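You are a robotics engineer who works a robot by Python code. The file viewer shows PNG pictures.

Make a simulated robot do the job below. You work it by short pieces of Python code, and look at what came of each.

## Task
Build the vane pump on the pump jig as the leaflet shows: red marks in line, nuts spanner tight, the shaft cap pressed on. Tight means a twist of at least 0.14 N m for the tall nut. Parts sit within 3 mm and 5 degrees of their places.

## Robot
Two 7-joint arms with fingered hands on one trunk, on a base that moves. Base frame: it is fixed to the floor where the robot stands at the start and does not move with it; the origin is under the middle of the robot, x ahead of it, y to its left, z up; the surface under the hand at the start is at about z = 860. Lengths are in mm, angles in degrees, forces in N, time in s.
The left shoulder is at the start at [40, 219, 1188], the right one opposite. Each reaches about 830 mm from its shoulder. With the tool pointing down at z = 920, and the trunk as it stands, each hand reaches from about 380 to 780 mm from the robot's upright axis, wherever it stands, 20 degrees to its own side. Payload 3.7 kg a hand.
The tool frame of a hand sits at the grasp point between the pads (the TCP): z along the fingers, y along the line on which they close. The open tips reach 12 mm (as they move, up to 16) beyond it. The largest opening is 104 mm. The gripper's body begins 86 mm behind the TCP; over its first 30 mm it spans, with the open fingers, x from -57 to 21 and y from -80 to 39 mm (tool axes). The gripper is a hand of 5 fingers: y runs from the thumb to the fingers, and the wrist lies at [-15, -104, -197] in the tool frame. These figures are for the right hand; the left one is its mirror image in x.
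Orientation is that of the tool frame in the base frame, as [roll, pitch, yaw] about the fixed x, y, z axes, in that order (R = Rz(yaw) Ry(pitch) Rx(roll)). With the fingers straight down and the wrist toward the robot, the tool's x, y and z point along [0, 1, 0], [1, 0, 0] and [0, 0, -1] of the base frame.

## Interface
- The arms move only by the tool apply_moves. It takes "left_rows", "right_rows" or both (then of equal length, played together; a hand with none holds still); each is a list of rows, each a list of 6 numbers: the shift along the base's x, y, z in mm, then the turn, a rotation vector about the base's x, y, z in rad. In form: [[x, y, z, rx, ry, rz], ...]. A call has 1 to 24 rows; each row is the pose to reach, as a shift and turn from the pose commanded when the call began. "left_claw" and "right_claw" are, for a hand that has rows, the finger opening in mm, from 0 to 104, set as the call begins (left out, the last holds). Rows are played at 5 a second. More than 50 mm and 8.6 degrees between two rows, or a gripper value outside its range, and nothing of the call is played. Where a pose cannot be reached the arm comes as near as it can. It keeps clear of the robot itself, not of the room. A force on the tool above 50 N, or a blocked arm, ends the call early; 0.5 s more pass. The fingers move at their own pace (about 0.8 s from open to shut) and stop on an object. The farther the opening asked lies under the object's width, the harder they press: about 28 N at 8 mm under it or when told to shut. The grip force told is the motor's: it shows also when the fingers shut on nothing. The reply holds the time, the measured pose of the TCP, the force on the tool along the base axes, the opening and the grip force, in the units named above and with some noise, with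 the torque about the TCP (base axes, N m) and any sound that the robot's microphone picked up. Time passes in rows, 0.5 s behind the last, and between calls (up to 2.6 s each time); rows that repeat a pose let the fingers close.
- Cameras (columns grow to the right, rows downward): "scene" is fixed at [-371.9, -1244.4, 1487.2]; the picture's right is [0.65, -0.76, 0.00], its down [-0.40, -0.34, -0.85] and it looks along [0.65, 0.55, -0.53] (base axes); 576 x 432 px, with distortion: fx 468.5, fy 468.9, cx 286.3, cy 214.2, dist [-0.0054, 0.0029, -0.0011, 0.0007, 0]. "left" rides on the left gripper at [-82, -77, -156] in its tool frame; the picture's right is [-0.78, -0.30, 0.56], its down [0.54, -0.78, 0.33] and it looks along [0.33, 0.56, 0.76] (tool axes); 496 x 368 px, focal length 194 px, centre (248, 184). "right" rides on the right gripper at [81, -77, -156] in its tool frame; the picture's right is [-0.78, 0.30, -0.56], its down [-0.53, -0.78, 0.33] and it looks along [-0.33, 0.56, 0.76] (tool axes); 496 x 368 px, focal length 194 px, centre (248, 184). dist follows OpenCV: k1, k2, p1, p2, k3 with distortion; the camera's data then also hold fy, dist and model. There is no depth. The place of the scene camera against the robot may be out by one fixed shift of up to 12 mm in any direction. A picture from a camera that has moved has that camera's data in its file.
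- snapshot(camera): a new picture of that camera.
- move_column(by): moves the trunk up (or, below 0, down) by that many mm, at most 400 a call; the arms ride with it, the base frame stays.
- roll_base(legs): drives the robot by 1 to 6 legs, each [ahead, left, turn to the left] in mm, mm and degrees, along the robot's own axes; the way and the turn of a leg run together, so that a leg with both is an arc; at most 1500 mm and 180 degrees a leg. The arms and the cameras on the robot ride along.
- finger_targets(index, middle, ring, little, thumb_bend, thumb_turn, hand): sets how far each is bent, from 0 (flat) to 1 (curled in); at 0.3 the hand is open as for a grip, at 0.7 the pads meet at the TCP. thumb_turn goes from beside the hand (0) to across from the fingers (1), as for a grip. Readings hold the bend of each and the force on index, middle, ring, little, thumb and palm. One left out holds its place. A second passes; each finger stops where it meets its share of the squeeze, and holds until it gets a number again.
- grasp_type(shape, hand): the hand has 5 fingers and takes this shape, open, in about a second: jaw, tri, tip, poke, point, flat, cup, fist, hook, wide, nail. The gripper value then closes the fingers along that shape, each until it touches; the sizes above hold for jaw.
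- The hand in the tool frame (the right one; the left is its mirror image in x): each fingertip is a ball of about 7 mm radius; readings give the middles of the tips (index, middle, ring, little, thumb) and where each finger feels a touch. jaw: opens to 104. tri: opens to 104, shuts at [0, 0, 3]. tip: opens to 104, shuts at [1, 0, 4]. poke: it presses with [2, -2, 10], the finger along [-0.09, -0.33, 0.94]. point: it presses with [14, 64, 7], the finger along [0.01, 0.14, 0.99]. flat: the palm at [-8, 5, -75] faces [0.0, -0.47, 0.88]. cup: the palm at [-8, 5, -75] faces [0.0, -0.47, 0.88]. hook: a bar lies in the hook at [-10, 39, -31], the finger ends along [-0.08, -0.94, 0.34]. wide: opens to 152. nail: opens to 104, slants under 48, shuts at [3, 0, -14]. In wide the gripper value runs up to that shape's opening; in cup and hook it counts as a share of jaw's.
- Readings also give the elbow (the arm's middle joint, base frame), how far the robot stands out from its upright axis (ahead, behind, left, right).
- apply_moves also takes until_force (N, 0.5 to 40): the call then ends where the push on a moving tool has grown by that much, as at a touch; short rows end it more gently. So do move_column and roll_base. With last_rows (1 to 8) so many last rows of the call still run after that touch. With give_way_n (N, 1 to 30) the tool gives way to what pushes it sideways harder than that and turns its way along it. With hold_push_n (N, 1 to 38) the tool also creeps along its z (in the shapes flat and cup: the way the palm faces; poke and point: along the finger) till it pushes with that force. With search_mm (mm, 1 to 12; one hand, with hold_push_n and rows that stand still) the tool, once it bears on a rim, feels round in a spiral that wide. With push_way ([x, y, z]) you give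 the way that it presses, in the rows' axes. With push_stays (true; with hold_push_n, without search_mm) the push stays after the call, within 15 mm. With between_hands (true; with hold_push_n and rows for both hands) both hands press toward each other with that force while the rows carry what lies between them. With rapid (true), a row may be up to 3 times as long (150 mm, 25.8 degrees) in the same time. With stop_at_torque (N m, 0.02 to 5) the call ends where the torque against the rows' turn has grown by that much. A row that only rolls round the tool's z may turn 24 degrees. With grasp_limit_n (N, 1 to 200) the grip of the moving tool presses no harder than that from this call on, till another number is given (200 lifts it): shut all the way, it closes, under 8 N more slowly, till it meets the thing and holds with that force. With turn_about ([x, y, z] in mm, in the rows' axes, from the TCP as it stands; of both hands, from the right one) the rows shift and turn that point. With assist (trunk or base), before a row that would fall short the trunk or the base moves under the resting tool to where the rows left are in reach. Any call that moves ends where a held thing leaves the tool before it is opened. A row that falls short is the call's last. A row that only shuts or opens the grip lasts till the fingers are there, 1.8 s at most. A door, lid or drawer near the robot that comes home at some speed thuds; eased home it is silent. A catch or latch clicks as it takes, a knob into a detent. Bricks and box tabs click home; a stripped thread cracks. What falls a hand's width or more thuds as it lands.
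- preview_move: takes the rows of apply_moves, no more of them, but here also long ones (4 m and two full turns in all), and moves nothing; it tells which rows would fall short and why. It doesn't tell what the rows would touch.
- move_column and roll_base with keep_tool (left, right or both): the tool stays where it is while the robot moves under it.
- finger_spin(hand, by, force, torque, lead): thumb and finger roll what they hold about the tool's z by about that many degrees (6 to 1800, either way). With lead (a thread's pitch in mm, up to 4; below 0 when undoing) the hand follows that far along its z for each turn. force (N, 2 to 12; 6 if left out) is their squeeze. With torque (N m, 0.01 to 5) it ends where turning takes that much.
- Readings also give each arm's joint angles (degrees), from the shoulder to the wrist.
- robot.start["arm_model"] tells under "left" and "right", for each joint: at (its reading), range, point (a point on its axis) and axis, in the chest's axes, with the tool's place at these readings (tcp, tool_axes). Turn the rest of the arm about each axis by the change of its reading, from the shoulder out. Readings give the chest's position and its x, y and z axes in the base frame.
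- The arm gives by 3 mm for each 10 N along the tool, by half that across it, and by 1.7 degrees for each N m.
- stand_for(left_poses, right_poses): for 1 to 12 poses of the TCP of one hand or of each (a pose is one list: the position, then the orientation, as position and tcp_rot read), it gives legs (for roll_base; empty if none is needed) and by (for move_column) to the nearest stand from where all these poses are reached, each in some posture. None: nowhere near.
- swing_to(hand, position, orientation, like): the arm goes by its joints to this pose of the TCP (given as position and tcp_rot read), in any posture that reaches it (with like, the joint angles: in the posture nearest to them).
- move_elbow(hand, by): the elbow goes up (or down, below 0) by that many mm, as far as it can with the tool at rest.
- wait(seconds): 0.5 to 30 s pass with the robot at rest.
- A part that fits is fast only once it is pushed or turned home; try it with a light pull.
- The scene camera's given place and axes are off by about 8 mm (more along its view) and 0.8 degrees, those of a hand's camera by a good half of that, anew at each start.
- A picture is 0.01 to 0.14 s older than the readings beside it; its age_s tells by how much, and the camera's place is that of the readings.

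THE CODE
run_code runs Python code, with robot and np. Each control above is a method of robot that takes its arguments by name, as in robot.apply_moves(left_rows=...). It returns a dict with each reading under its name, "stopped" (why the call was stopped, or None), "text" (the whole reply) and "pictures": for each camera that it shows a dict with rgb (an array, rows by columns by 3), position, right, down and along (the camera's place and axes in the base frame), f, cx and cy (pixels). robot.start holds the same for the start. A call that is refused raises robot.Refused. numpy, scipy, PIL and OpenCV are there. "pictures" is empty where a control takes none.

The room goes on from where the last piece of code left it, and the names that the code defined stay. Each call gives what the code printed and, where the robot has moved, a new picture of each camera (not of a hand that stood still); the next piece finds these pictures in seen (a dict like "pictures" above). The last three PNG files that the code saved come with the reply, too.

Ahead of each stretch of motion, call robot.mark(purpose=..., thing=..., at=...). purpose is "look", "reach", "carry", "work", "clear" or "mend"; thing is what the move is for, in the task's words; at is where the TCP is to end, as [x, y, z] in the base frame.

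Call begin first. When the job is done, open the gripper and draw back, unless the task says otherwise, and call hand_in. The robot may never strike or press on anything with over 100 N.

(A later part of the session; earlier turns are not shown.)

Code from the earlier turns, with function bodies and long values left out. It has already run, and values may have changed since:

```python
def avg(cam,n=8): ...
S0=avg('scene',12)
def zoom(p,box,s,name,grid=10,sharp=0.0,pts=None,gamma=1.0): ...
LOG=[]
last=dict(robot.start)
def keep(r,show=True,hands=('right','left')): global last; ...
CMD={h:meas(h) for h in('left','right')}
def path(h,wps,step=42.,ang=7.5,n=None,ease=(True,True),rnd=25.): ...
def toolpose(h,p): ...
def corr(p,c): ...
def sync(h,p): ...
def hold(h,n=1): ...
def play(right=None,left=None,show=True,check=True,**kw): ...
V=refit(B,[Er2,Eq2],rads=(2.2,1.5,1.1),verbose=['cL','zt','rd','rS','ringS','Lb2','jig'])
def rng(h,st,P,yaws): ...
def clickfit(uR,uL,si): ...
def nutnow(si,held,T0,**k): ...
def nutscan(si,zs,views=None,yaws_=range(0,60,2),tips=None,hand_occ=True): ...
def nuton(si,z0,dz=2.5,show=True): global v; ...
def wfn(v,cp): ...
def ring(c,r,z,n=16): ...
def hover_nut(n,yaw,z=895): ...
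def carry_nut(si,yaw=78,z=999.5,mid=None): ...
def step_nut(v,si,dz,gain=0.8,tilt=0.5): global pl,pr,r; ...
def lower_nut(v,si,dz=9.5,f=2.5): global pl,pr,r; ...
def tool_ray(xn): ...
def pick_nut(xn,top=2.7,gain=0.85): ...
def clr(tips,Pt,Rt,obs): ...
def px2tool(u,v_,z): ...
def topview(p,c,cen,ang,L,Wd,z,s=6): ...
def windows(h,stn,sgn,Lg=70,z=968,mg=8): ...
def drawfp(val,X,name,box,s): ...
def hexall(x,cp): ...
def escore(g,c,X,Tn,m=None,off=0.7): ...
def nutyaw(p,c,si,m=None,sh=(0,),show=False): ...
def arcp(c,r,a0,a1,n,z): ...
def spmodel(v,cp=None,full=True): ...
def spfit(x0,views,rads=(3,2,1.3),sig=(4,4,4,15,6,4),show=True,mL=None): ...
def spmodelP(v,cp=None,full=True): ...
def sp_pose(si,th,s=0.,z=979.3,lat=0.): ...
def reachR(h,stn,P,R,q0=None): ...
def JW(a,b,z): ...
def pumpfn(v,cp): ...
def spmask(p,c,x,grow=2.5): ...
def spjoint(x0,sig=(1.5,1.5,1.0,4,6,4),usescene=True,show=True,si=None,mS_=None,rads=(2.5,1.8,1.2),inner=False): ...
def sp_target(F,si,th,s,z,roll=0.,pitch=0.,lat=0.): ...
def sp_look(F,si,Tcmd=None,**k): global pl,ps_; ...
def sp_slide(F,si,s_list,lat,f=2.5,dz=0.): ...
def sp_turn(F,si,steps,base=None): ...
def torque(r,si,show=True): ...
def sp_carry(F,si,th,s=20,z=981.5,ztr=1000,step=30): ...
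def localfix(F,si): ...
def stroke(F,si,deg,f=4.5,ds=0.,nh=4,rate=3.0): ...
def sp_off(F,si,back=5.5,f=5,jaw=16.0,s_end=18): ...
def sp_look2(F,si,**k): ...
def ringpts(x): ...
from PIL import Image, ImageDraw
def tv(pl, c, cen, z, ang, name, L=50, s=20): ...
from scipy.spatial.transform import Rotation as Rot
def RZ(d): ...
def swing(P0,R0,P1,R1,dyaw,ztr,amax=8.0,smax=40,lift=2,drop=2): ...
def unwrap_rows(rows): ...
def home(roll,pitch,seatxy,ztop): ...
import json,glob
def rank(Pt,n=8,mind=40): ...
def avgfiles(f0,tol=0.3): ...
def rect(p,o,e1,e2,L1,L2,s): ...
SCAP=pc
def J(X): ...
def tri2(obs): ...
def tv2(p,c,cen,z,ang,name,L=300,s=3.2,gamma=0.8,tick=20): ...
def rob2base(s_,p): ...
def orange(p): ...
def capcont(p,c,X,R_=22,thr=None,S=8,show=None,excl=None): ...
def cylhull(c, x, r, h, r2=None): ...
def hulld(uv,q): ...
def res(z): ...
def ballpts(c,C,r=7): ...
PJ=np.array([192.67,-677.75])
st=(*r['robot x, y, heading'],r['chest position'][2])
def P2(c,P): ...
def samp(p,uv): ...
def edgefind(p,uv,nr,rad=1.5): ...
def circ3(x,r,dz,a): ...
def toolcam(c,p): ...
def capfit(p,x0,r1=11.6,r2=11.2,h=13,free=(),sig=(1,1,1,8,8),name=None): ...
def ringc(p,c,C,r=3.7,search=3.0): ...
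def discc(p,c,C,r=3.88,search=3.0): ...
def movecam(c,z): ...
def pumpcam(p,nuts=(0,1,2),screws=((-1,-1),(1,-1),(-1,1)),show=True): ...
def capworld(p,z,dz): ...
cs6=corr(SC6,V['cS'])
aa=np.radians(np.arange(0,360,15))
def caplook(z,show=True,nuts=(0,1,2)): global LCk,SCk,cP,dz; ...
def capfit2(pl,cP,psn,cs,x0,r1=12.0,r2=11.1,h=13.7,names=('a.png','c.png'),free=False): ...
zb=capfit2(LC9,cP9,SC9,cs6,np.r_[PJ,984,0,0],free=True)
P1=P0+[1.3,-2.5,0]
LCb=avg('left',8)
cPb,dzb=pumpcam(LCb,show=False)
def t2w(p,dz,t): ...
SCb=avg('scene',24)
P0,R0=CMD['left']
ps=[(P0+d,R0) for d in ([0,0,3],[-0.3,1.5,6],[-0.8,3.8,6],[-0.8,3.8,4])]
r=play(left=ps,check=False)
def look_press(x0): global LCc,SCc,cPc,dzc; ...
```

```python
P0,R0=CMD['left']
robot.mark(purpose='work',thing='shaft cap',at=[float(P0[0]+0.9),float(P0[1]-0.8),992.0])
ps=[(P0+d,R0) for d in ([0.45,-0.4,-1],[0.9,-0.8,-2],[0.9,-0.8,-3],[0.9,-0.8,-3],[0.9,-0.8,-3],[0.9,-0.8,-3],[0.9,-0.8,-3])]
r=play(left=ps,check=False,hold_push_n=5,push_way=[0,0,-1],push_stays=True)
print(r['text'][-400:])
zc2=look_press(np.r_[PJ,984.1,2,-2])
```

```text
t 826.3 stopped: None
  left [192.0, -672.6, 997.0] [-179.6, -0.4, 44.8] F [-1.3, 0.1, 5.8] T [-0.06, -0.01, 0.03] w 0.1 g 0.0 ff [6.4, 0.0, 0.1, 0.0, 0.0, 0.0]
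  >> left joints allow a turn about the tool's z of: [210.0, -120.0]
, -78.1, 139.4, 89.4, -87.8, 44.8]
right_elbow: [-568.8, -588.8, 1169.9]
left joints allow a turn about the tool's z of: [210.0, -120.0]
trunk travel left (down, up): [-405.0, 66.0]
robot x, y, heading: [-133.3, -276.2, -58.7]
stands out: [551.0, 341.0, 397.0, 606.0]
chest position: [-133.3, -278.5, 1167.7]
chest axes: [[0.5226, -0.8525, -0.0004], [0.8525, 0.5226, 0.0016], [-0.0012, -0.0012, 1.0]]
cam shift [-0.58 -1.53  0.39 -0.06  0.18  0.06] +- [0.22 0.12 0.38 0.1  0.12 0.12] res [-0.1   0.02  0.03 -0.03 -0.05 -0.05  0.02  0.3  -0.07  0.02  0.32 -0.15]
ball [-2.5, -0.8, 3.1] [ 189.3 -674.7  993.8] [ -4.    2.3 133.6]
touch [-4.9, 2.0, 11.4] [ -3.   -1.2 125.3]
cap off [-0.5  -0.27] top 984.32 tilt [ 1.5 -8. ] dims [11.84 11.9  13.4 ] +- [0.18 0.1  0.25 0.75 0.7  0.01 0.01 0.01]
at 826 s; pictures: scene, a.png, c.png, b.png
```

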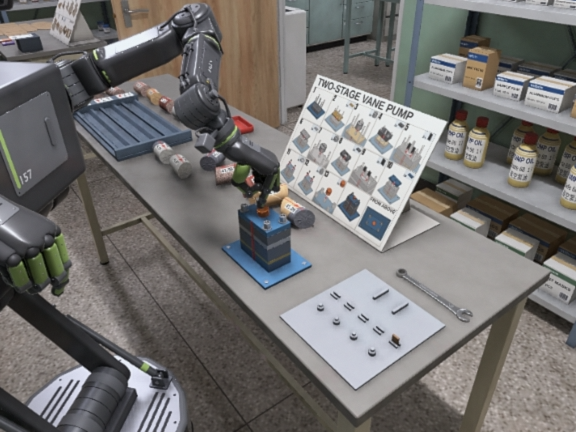

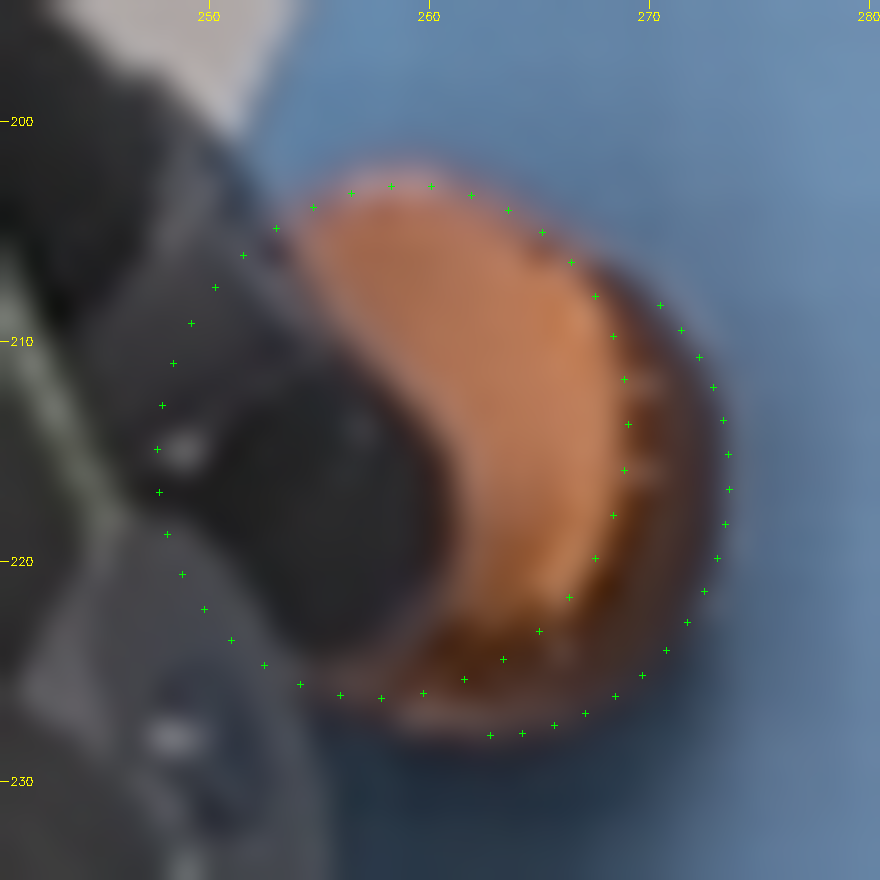

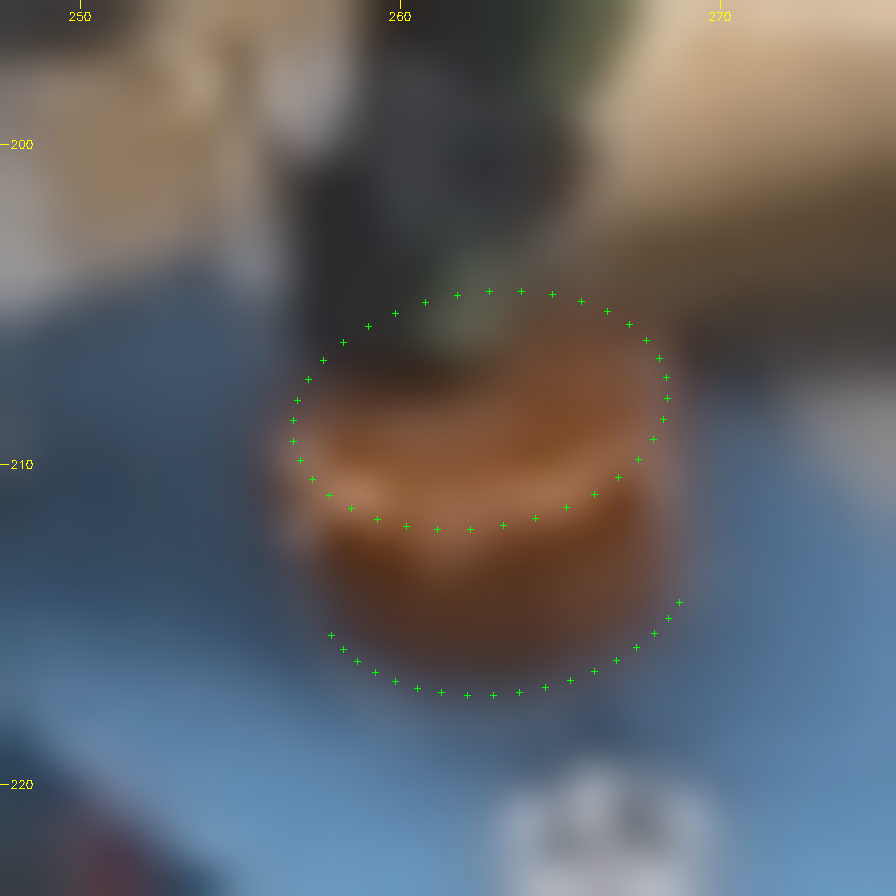

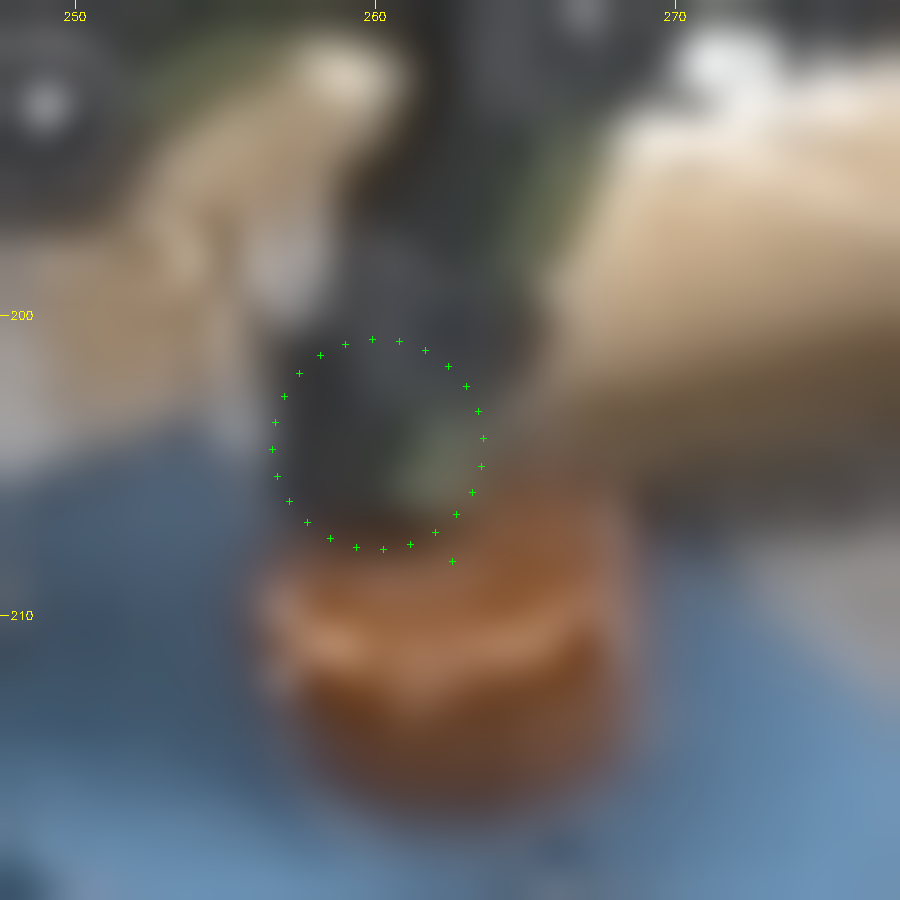

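```python
print(CMD['left'][0],last['left_position'])
P0,R0=CMD['left']
robot.mark(purpose='mend',thing='shaft cap',at=[float(P0[0]+2.7),float(P0[1]-0.3),float(P0[2])])
ps=[(P0+d,R0) for d in ([0,0,1.5],[0,0,3],[0.7,-0.1,4],[1.6,-0.2,4],[2.3,-0.3,4],[2.7,-0.3,3.5],[2.7,-0.3,2.5])]
r=play(left=ps,check=False)
zc2=look_press(np.r_[PJ,984.1,2,-2])
```

```text
[ 192.  -672.6  997. ] [192.0, -672.6, 997.0]
t 828.1 stopped: None
  left [195.7, -671.3, 996.9] [-179.4, -0.6, 44.7] F [-0.1, -1.3, 1.9] T [-0.05, 0.03, -0.01] w 0.1 g 0.1 ff [2.2, 0.0, 0.0, 0.0, 0.1, 0.0]
  >> left joints allow a turn about the tool's z of: [210.0, -120.0]
cam shift [-0.01 -0.46  0.89 -0.07  0.15  0.03] +- [0.23 0.12 0.4  0.11 0.12 0.12] res [-0.09  0.07 -0.02 -0.03  0.01 -0.12 -0.02  0.43 -0.03 -0.    0.35 -0.15]
ball [-1.6, -0.2, 2.6] [ 193.5 -674.3  994.9] [  0.1   3.5 134.7]
touch [-4.5, 3.1, 11.4] [  1.2  -0.6 125.8]
cap off [ 0.78 -0.03] top 983.62 tilt [ 0.9 -2.1] dims [11.84 11.9  13.4 ] +- [0.18 0.1  0.25 0.77 0.59 0.01 0.01 0.01]
at 828 s; pictures: scene, left, a.png, c.png, b.png
```

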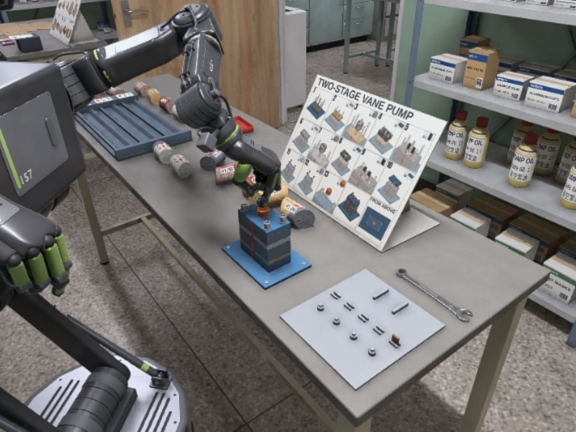

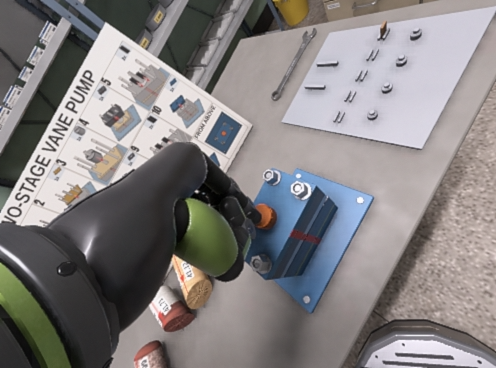

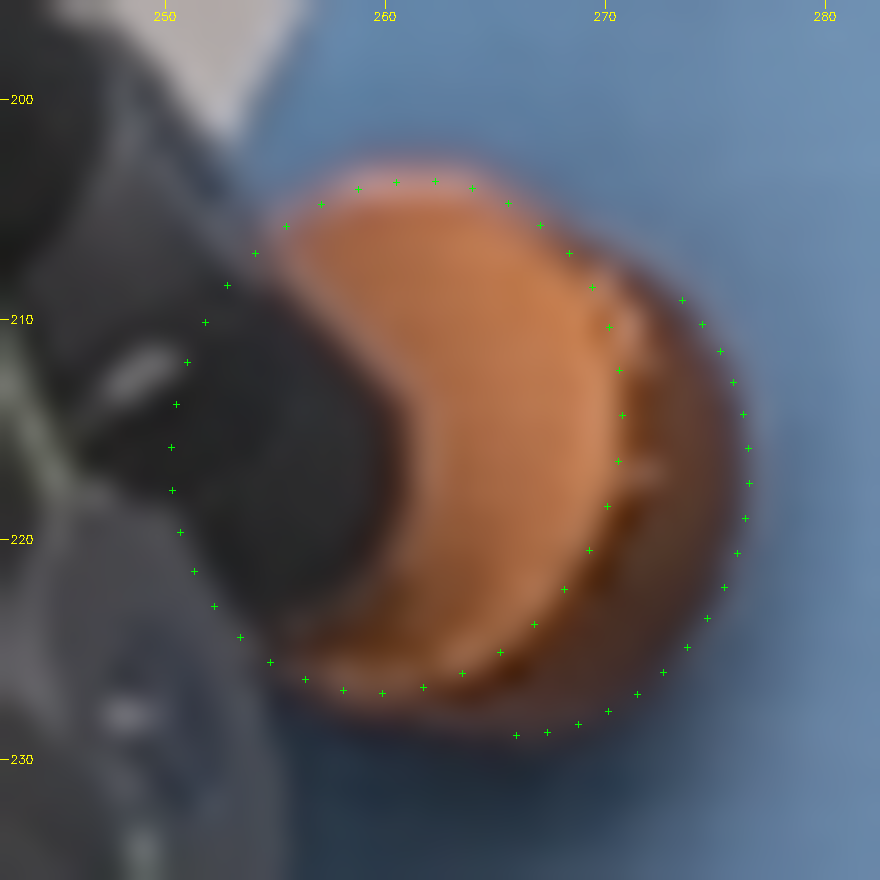

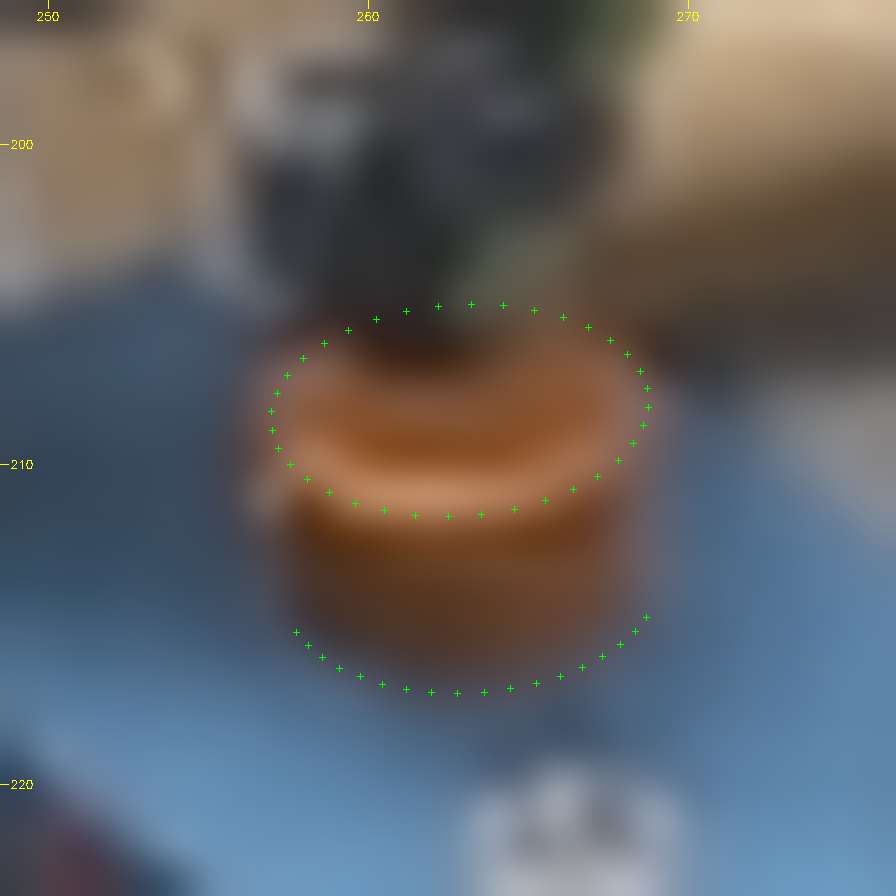

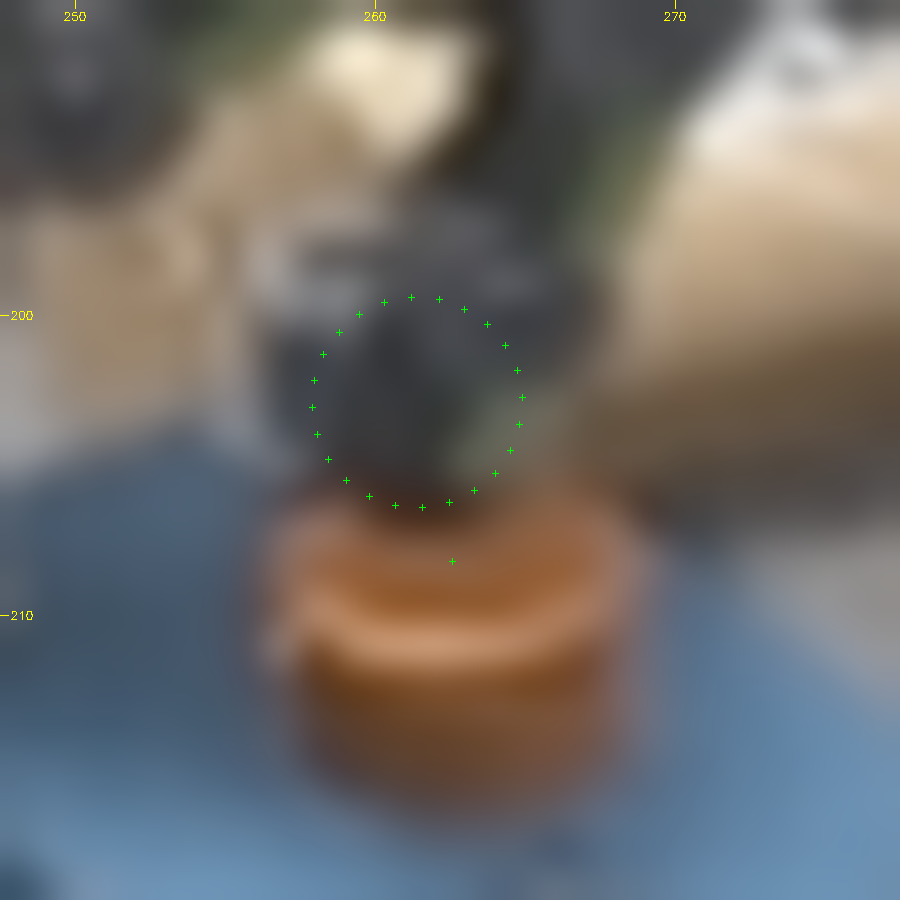

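```python
P0,R0=CMD['left']
robot.mark(purpose='work',thing='shaft cap',at=[float(P0[0]),float(P0[1]),994.0])
r=play(left=hold('left',7),check=False,hold_push_n=15,push_way=[0,0,-1],push_stays=True)
print([l for l in r['text'].split('\n') if not l.startswith('right') and not l.startswith('chest')])
zc2=look_press(np.r_[PJ,984.0,2,-2])
```

```text
t 830.0 stopped: None
  left [196.4, -674.3, 997.7] [-179.9, -0.2, 44.8] F [1.3, -0.7, 15.5] T [-0.07, 0.01, 0.02] w 0.1 g 0.2 ff [14.4, 0.1, 0.1, 0.0, 0.0, 0.0]
  >> left joints allow a turn about the tool's z of: [220.0, -120.0] | heard: snap
['clock: 830.0', 'left_position: [196.4, -674.3, 997.7]', 'left_tcp_rot: [-179.9, -0.2, 44.8]', 'left_ft_force: [1.3, -0.7, 15.5]', 'left_mean force: [1.77, -0.15, 13.27]', 'left_still pressing with: 15', 'left_wrist_torque: [-0.07, 0.01, 0.02]', 'left_width: 0.1', 'left_finger_force: 0.2', 'left_shape: poke', 'left_bend: [0.72, 0.93, 0.95, 0.96, 1.0, 1.0]', 'left_finger forces: [14.4, 0.1, 0.1, 0.0, 0.0, 0.0]', 'left_fingertips: [[-1.4, 0.4, 1.7], [9.1, -3.4, -46.7], [25.0, -6.4, -54.8], [37.1, -9.7, -60.7], [-6.1, -3.6, -41.4]]', 'left_touch: [[-4.7, 2.0, 10.2], -, -, -, -]', 'left_joint angles: [111.4, 24.4, -110.7, 106.6, 68.0, -77.3, 99.4]', 'left_elbow: [320.0, -374.9, 1266.7]', "left joints allow a turn about the tool's z of: [220.0, -120.0]", 'trunk travel left (down, up): [-405.0, 66.0]', 'robot x, y, heading: [-133.3, -276.2, -58.7]', 'stands out: [552.0, 341.0, 399.0, 605.0]', 'heard: snap']
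cam shift [ 0.23 -0.71  0.5  -0.03  0.25  0.08] +- [0.24 0.12 0.42 0.12 0.13 0.12] res [-0.1   0.04  0.01 -0.01 -0.05 -0.11  0.09  0.15 -0.11  0.19  0.22 -0.27]
ball [-1.4, 0.4, 1.7] [ 194.5 -675.4  995.2] [  1.3   2.7 135. ]
touch [-4.7, 2.0, 10.2] [  0.8  -0.9 126.5]
cap off [0.53 0.12] top 983.61 tilt [ 0.9 -2.2] dims [11.84 11.9  13.4 ] +- [0.16 0.09 0.23 0.75 0.63 0.01 0.01 0.01]
at 830 s; pictures: scene, a.png, c.png, b.png
```

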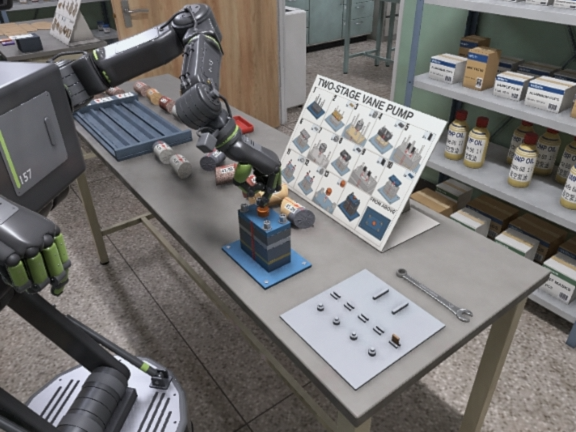

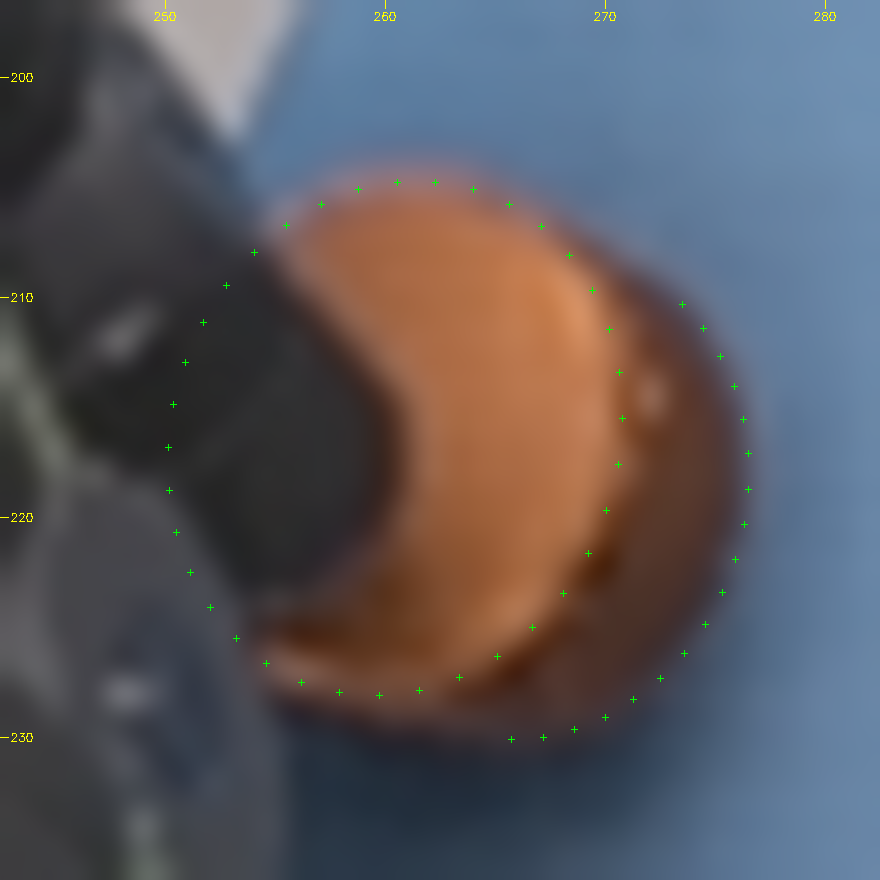

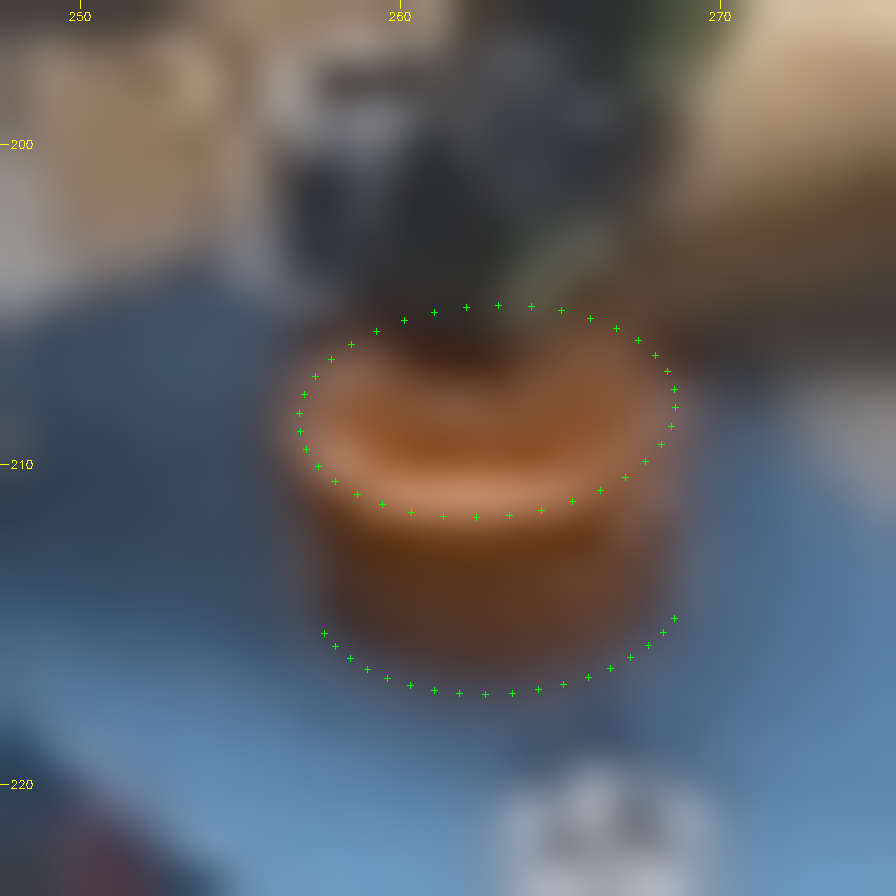

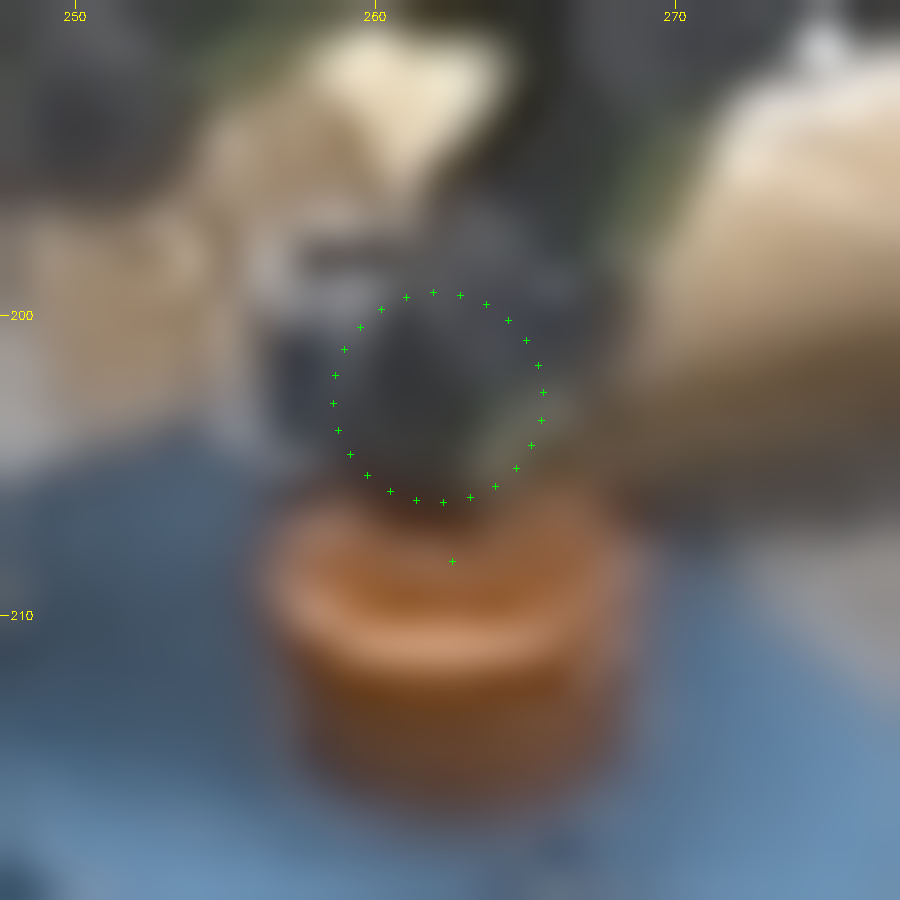

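```python
print([(e['clock'],e['heard']) for e in LOG if 'heard' in e])
P0,R0=CMD['left']
PE=rob2base(st,(390,170,1090));print(PE,J(PE),rng('left',st,PE,[60,75,90]))
save=CMD['left']
lift=[(P0+[0,0,z],R0) for z in (3,10,25)]
CMD['left']=lift[-1]
rest=path('left',[(P0+[0,10,65],52),(PE,85)],step=40,ang=7,ease=(False,True))
CMD['left']=save
ps=lift+rest
robot.mark(purpose='clear',thing='shaft cap',at=[float(x) for x in PE])
r=play(left=ps,right=hold('right',len(ps)),right_claw=90)
r=robot.grasp_type(shape='jaw',hand='left');keep(r)
print([(e['clock'],e['heard']) for e in LOG if 'heard' in e][-3:])
SF=avg('scene',24);LF=avg('left',8);RF=avg('right',8)
zoom(SF,(215,180,320,295),9,'a.png',gamma=0.85)
zoom(SF,(150,80,240,135),12,'b.png',gamma=0.9)
```

```text
[(830.0, 'snap')]
[ 214.57 -521.02 1090.  ] [-11.2 157.8 229.8] [13, 14, 13]
t 832.6 stopped: None
  right [-240.8, -723.5, 1097.7] [-180.0, 0.2, 32.5] F [-0.4, 0.3, 0.6] T [0.01, 0.01, 0.03] w 92.4 g 0.0 ff [0.0, 0.0, 0.0, 0.0, 0.0, 0.0]
  left [213.1, -520.6, 1082.0] [-179.5, -0.1, 84.8] F [-0.1, 0.5, -1.0] T [0.0, 0.0, -0.02] w 0.1 g 0.1 ff [0.0, 0.1, 0.0, 0.0, 0.1, 0.1]
  >> left joints allow a turn about the tool's z of: [290.0, -70.0] | right joints allow a turn about the tool's z of: [40.0, -210.0]
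t 833.5 stopped: None
  right [-240.7, -723.4, 1097.7] [-180.0, 0.2, 32.5] F [0.2, -0.2, -1.2] T [0.01, 0.04, 0.01] w 92.4 g 0.0 ff [0.0, 0.0, 0.0, 0.0, 0.1, 0.0]
  left [212.9, -520.7, 1081.7] [-179.5, -0.2, 84.7] F [-0.1, -0.5, -0.4] T [0.04, 0.03, 0.01] w 97.0 g 0.1 ff [0.1, 0.0, 0.0, 0.0, 0.0, 0.0]
[(830.0, 'snap')]
at 834 s; pictures: scene, right, left, a.png, b.png
```

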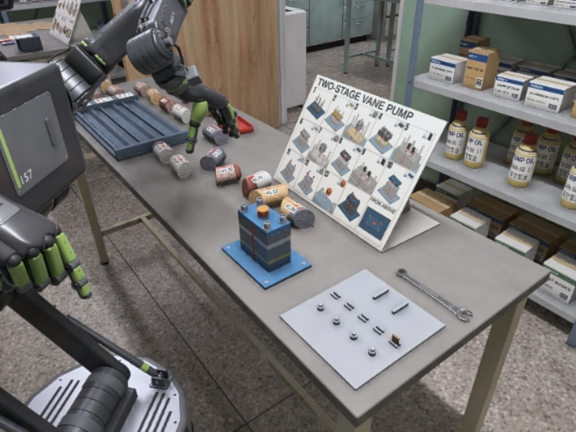

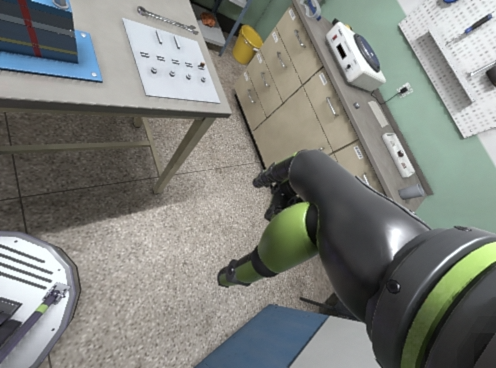

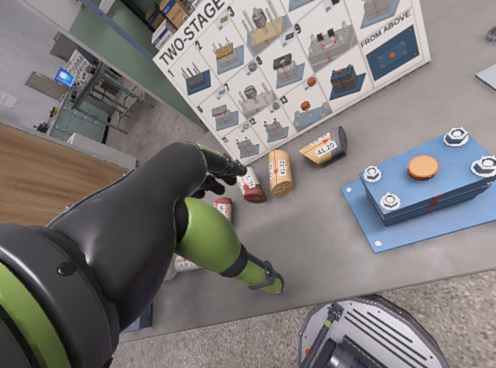

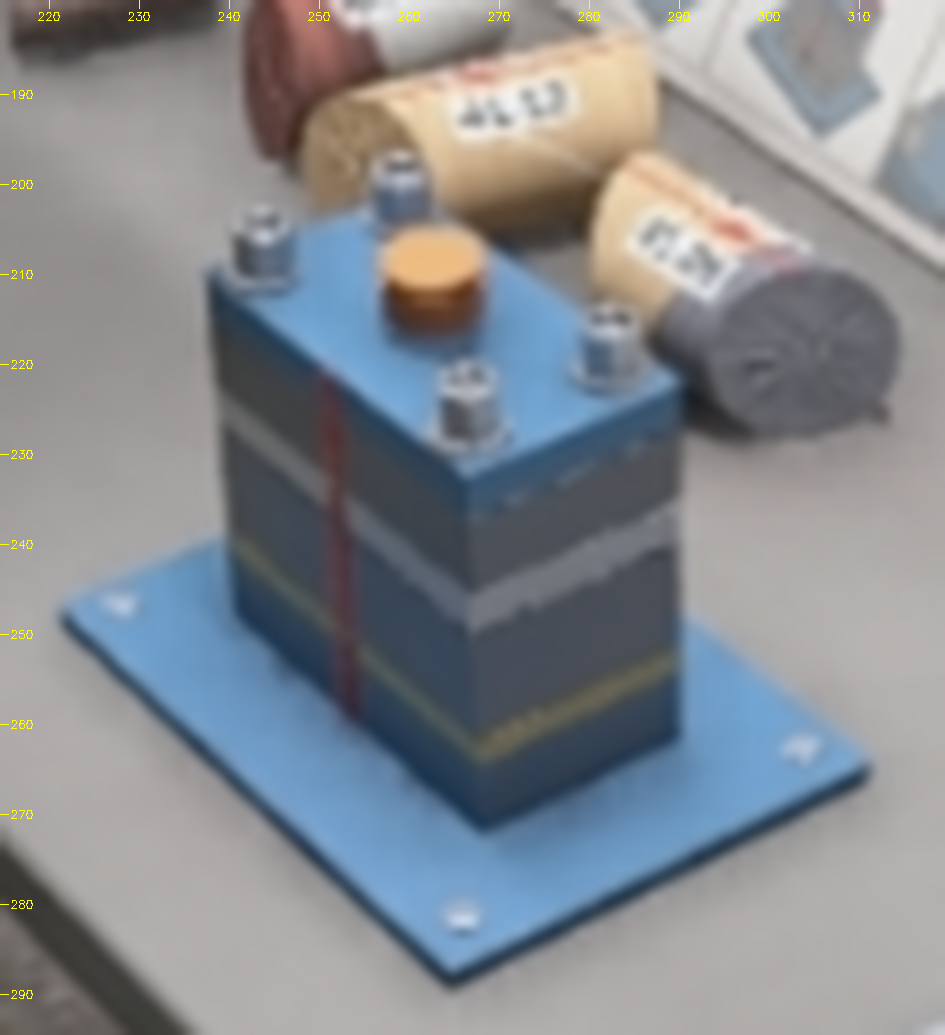

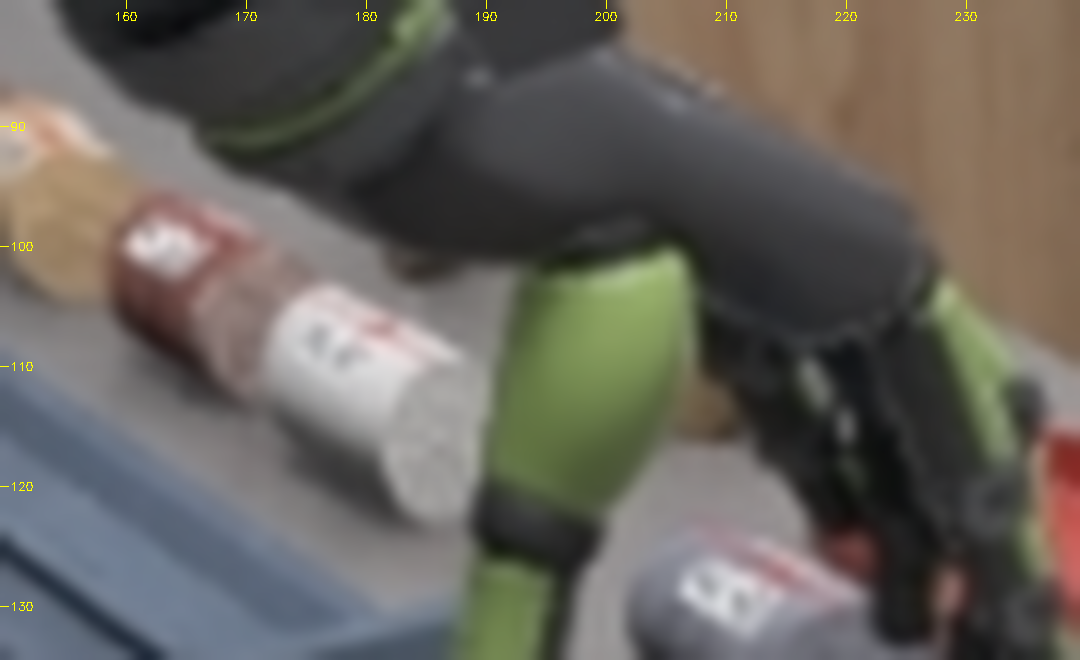

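```python
cPF,dzF=pumpcam(LF,nuts=(0,2,3),screws=((-1,1),(1,1)),show=False)
zf=capfit2(LF,cPF,SF,cs6,np.r_[PJ,984,1,-1],r1=11.84,r2=11.9,h=13.4,names=('x1.png','x2.png'))
# spanner now vs at start
S0c=corr(S0,V['cS'])
A0=Image.fromarray(S0['rgb'][255:335,385:485]).resize((600,480),Image.BICUBIC);A1=Image.fromarray(SF['rgb'][255:335,385:485]).resize((600,480),Image.BICUBIC)
M=Image.new('RGB',(1200,480));M.paste(A0,(0,0));M.paste(A1,(600,0));M.save('a.png')
fs=sorted(glob.glob('pics/*_scene.png'),key=lambda f:int(f.split('/')[1].split('_')[0]))
new=[f for f in fs if int(f.split('/')[1].split('_')[0])>3972]
sel=[];prev=None
for f in new:
    im=np.asarray(Image.open(f).convert('RGB').crop((165,80,235,130)),np.float32)
    if prev is None or np.abs(im-prev).mean()>9: sel.append((f,im));prev=im
print([f for f,_ in sel])
M=Image.new('RGB',(1400,750))
for i,(f,im) in enumerate(sel[:12]): M.paste(Image.fromarray(im.astype(np.uint8)).resize((350,250),Image.BICUBIC),((i%4)*350,(i//4)*250))
M.save('b.png')
D=np.abs(SF['rgbf']-S0['rgb'].astype(np.float32)).mean(-1)
Image.fromarray(np.hstack([S0['rgb'],SF['rgb']])).resize((1728,648),Image.BICUBIC).save('c.png')
```

```text
cam shift [ 0.13  0.1   0.16 -0.16  0.05  0.01] +- [0.17 0.19 0.52 0.13 0.13 0.11] res [-0.01  0.04 -0.02  0.04 -0.03 -0.08  0.08  0.08  0.   -0.14]
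cap off [0.27 0.02] top 984.53 tilt [-0.2 -0.7] dims [11.84 11.9  13.4 ] +- [0.09 0.09 0.16 0.68 0.66 0.01 0.01 0.01]
['pics/3981_scene.png', 'pics/4005_scene.png', 'pics/4030_scene.png', 'pics/4056_scene.png', 'pics/4078_scene.png', 'pics/4124_scene.png', 'pics/4184_scene.png', 'pics/4238_scene.png']
at 834 s; pictures: a.png, b.png, c.png
```

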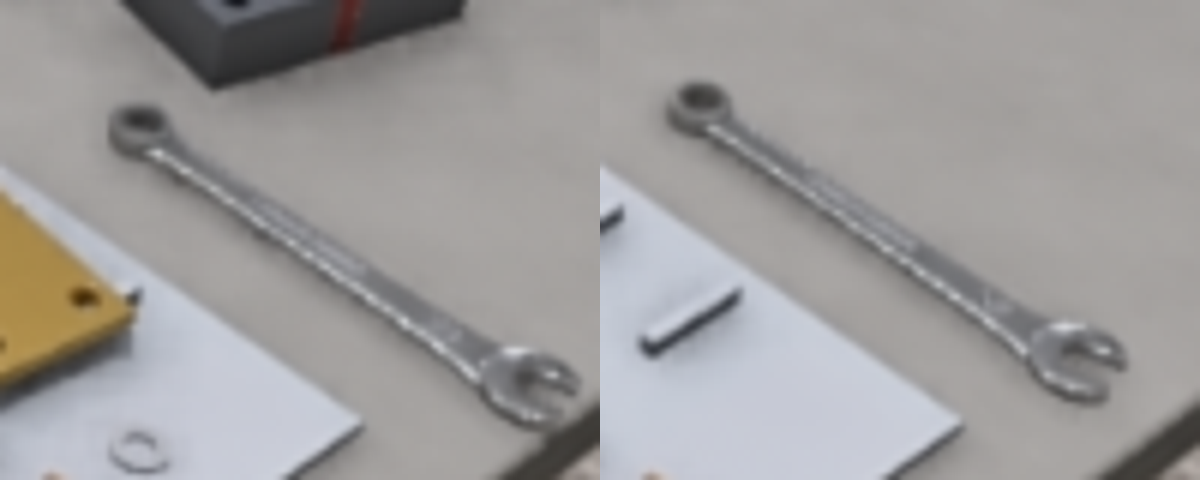

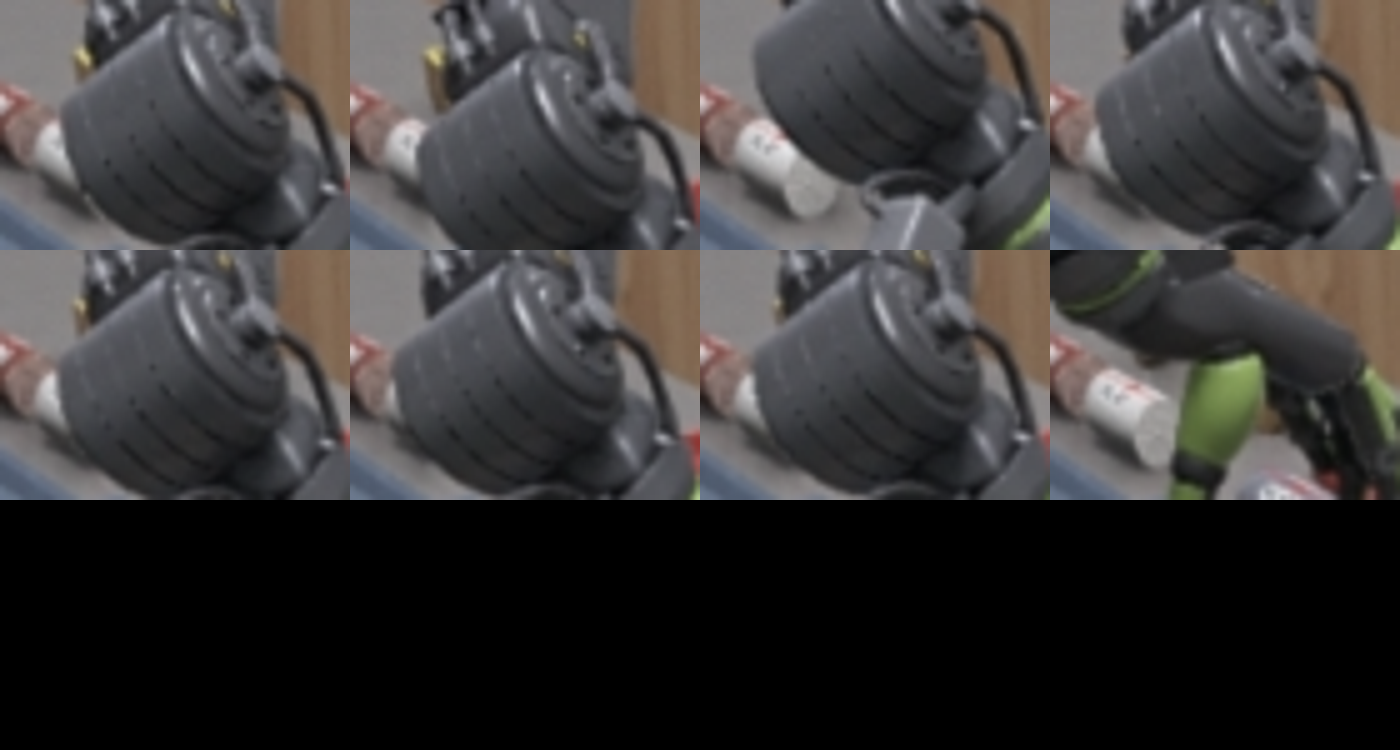

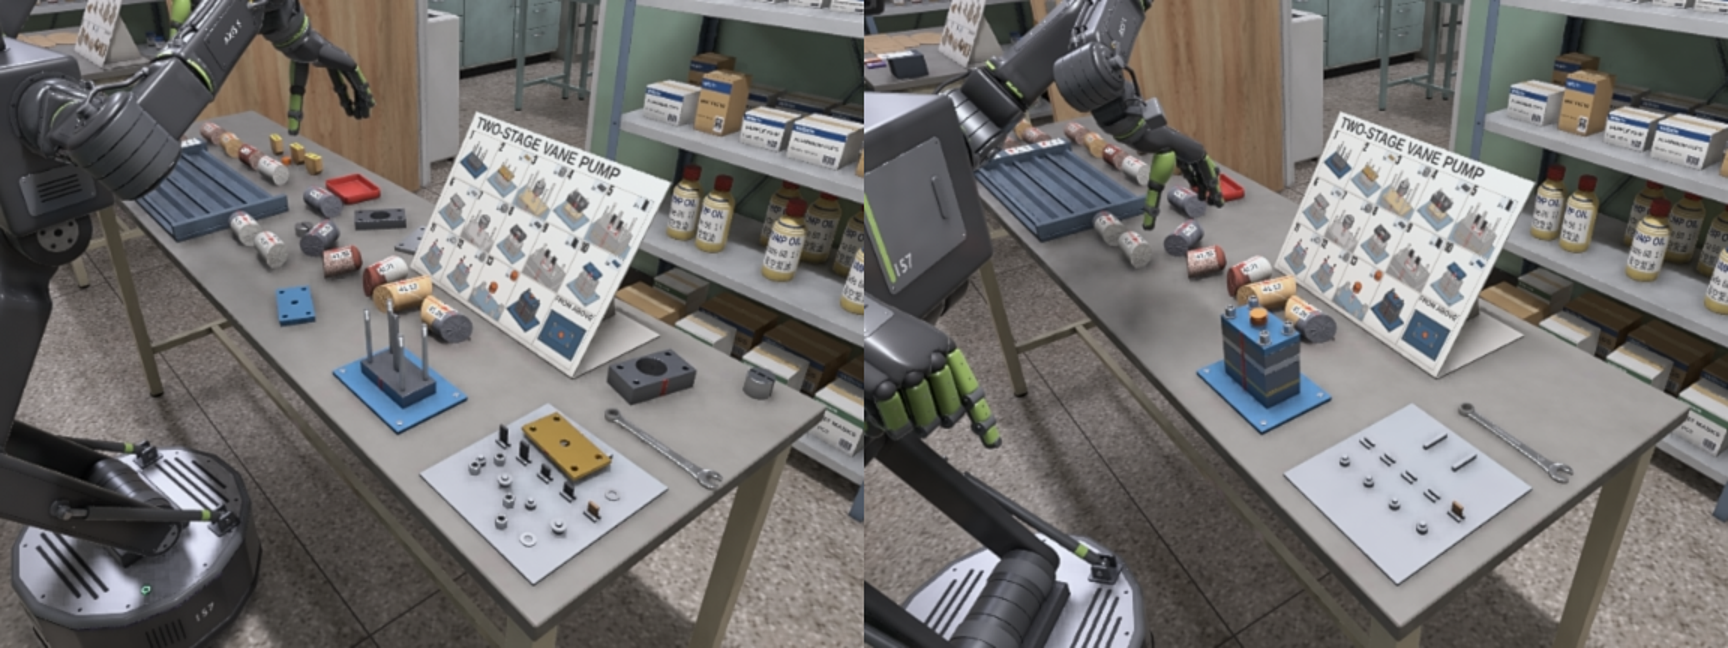

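```python
sync('left',LF)
P0,R0=CMD['left']
PE=P0+[0,15,130]
robot.mark(purpose='look',thing='wooden block beside the shaft cap',at=[float(x) for x in PE])
r=play(left=path('left',[(PE,R0)],step=44))
SF2=avg('scene',20)
M=Image.new('RGB',(1400,550))
M.paste(Image.fromarray(SCAP['rgb'][80:135,165:235]).resize((700,550),Image.BICUBIC),(0,0));M.paste(Image.fromarray(SF2['rgb'][80:135,165:235]).resize((700,550),Image.BICUBIC),(700,0));M.save('a.png')
```

```text
sync left [ 213.47 -519.92 1081.5 ] [-179.37   -0.24   84.66]
t 835.7 stopped: None
  left [215.0, -504.5, 1209.2] [-179.3, -0.4, 84.5] F [-0.1, 0.4, 0.3] T [0.03, -0.03, 0.01] w 103.4 g 0.1 ff [0.1, 0.1, 0.0, 0.1, 0.1, 0.0]
  >> left joints allow a turn about the tool's z of: [220.0, -80.0]
at 836 s; pictures: scene, left, a.png
```

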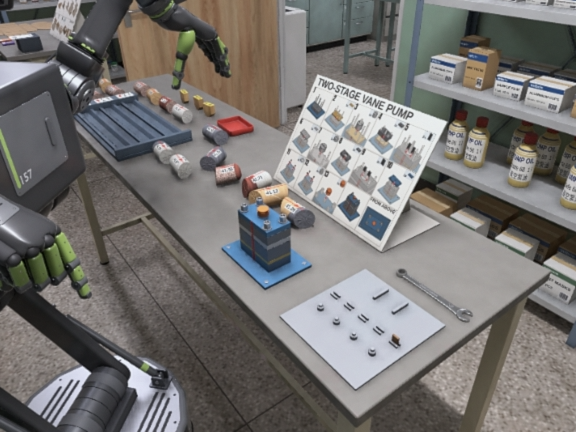

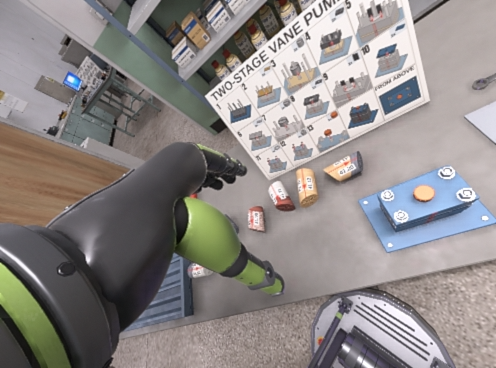

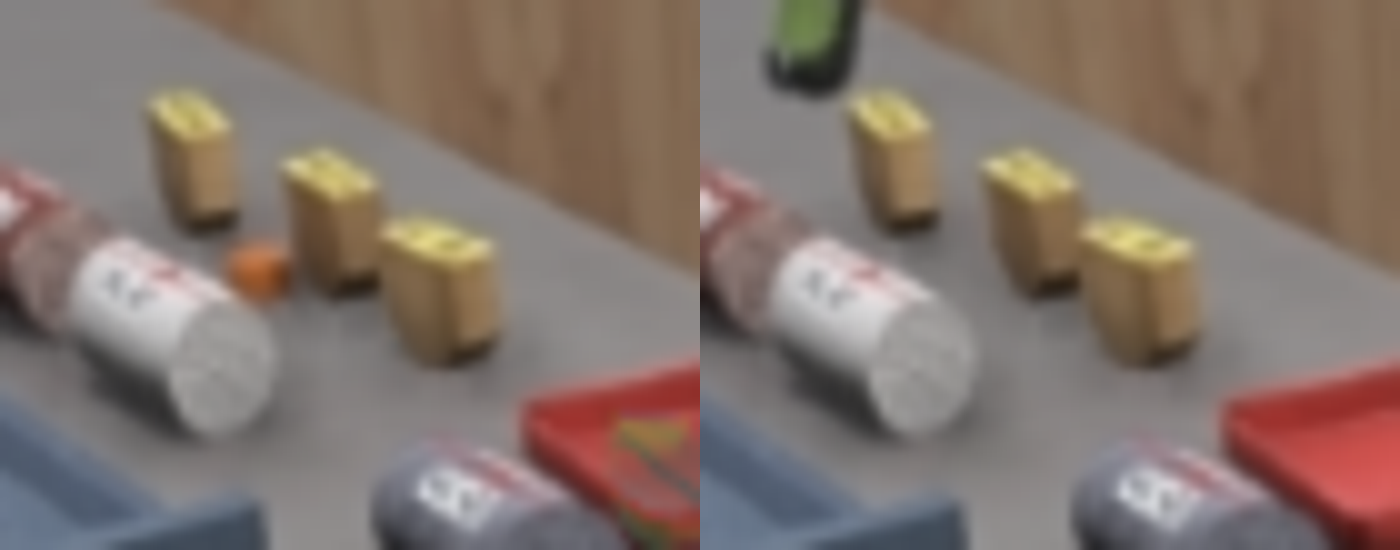

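Request:
hand_in()

```text
Handed in.
```

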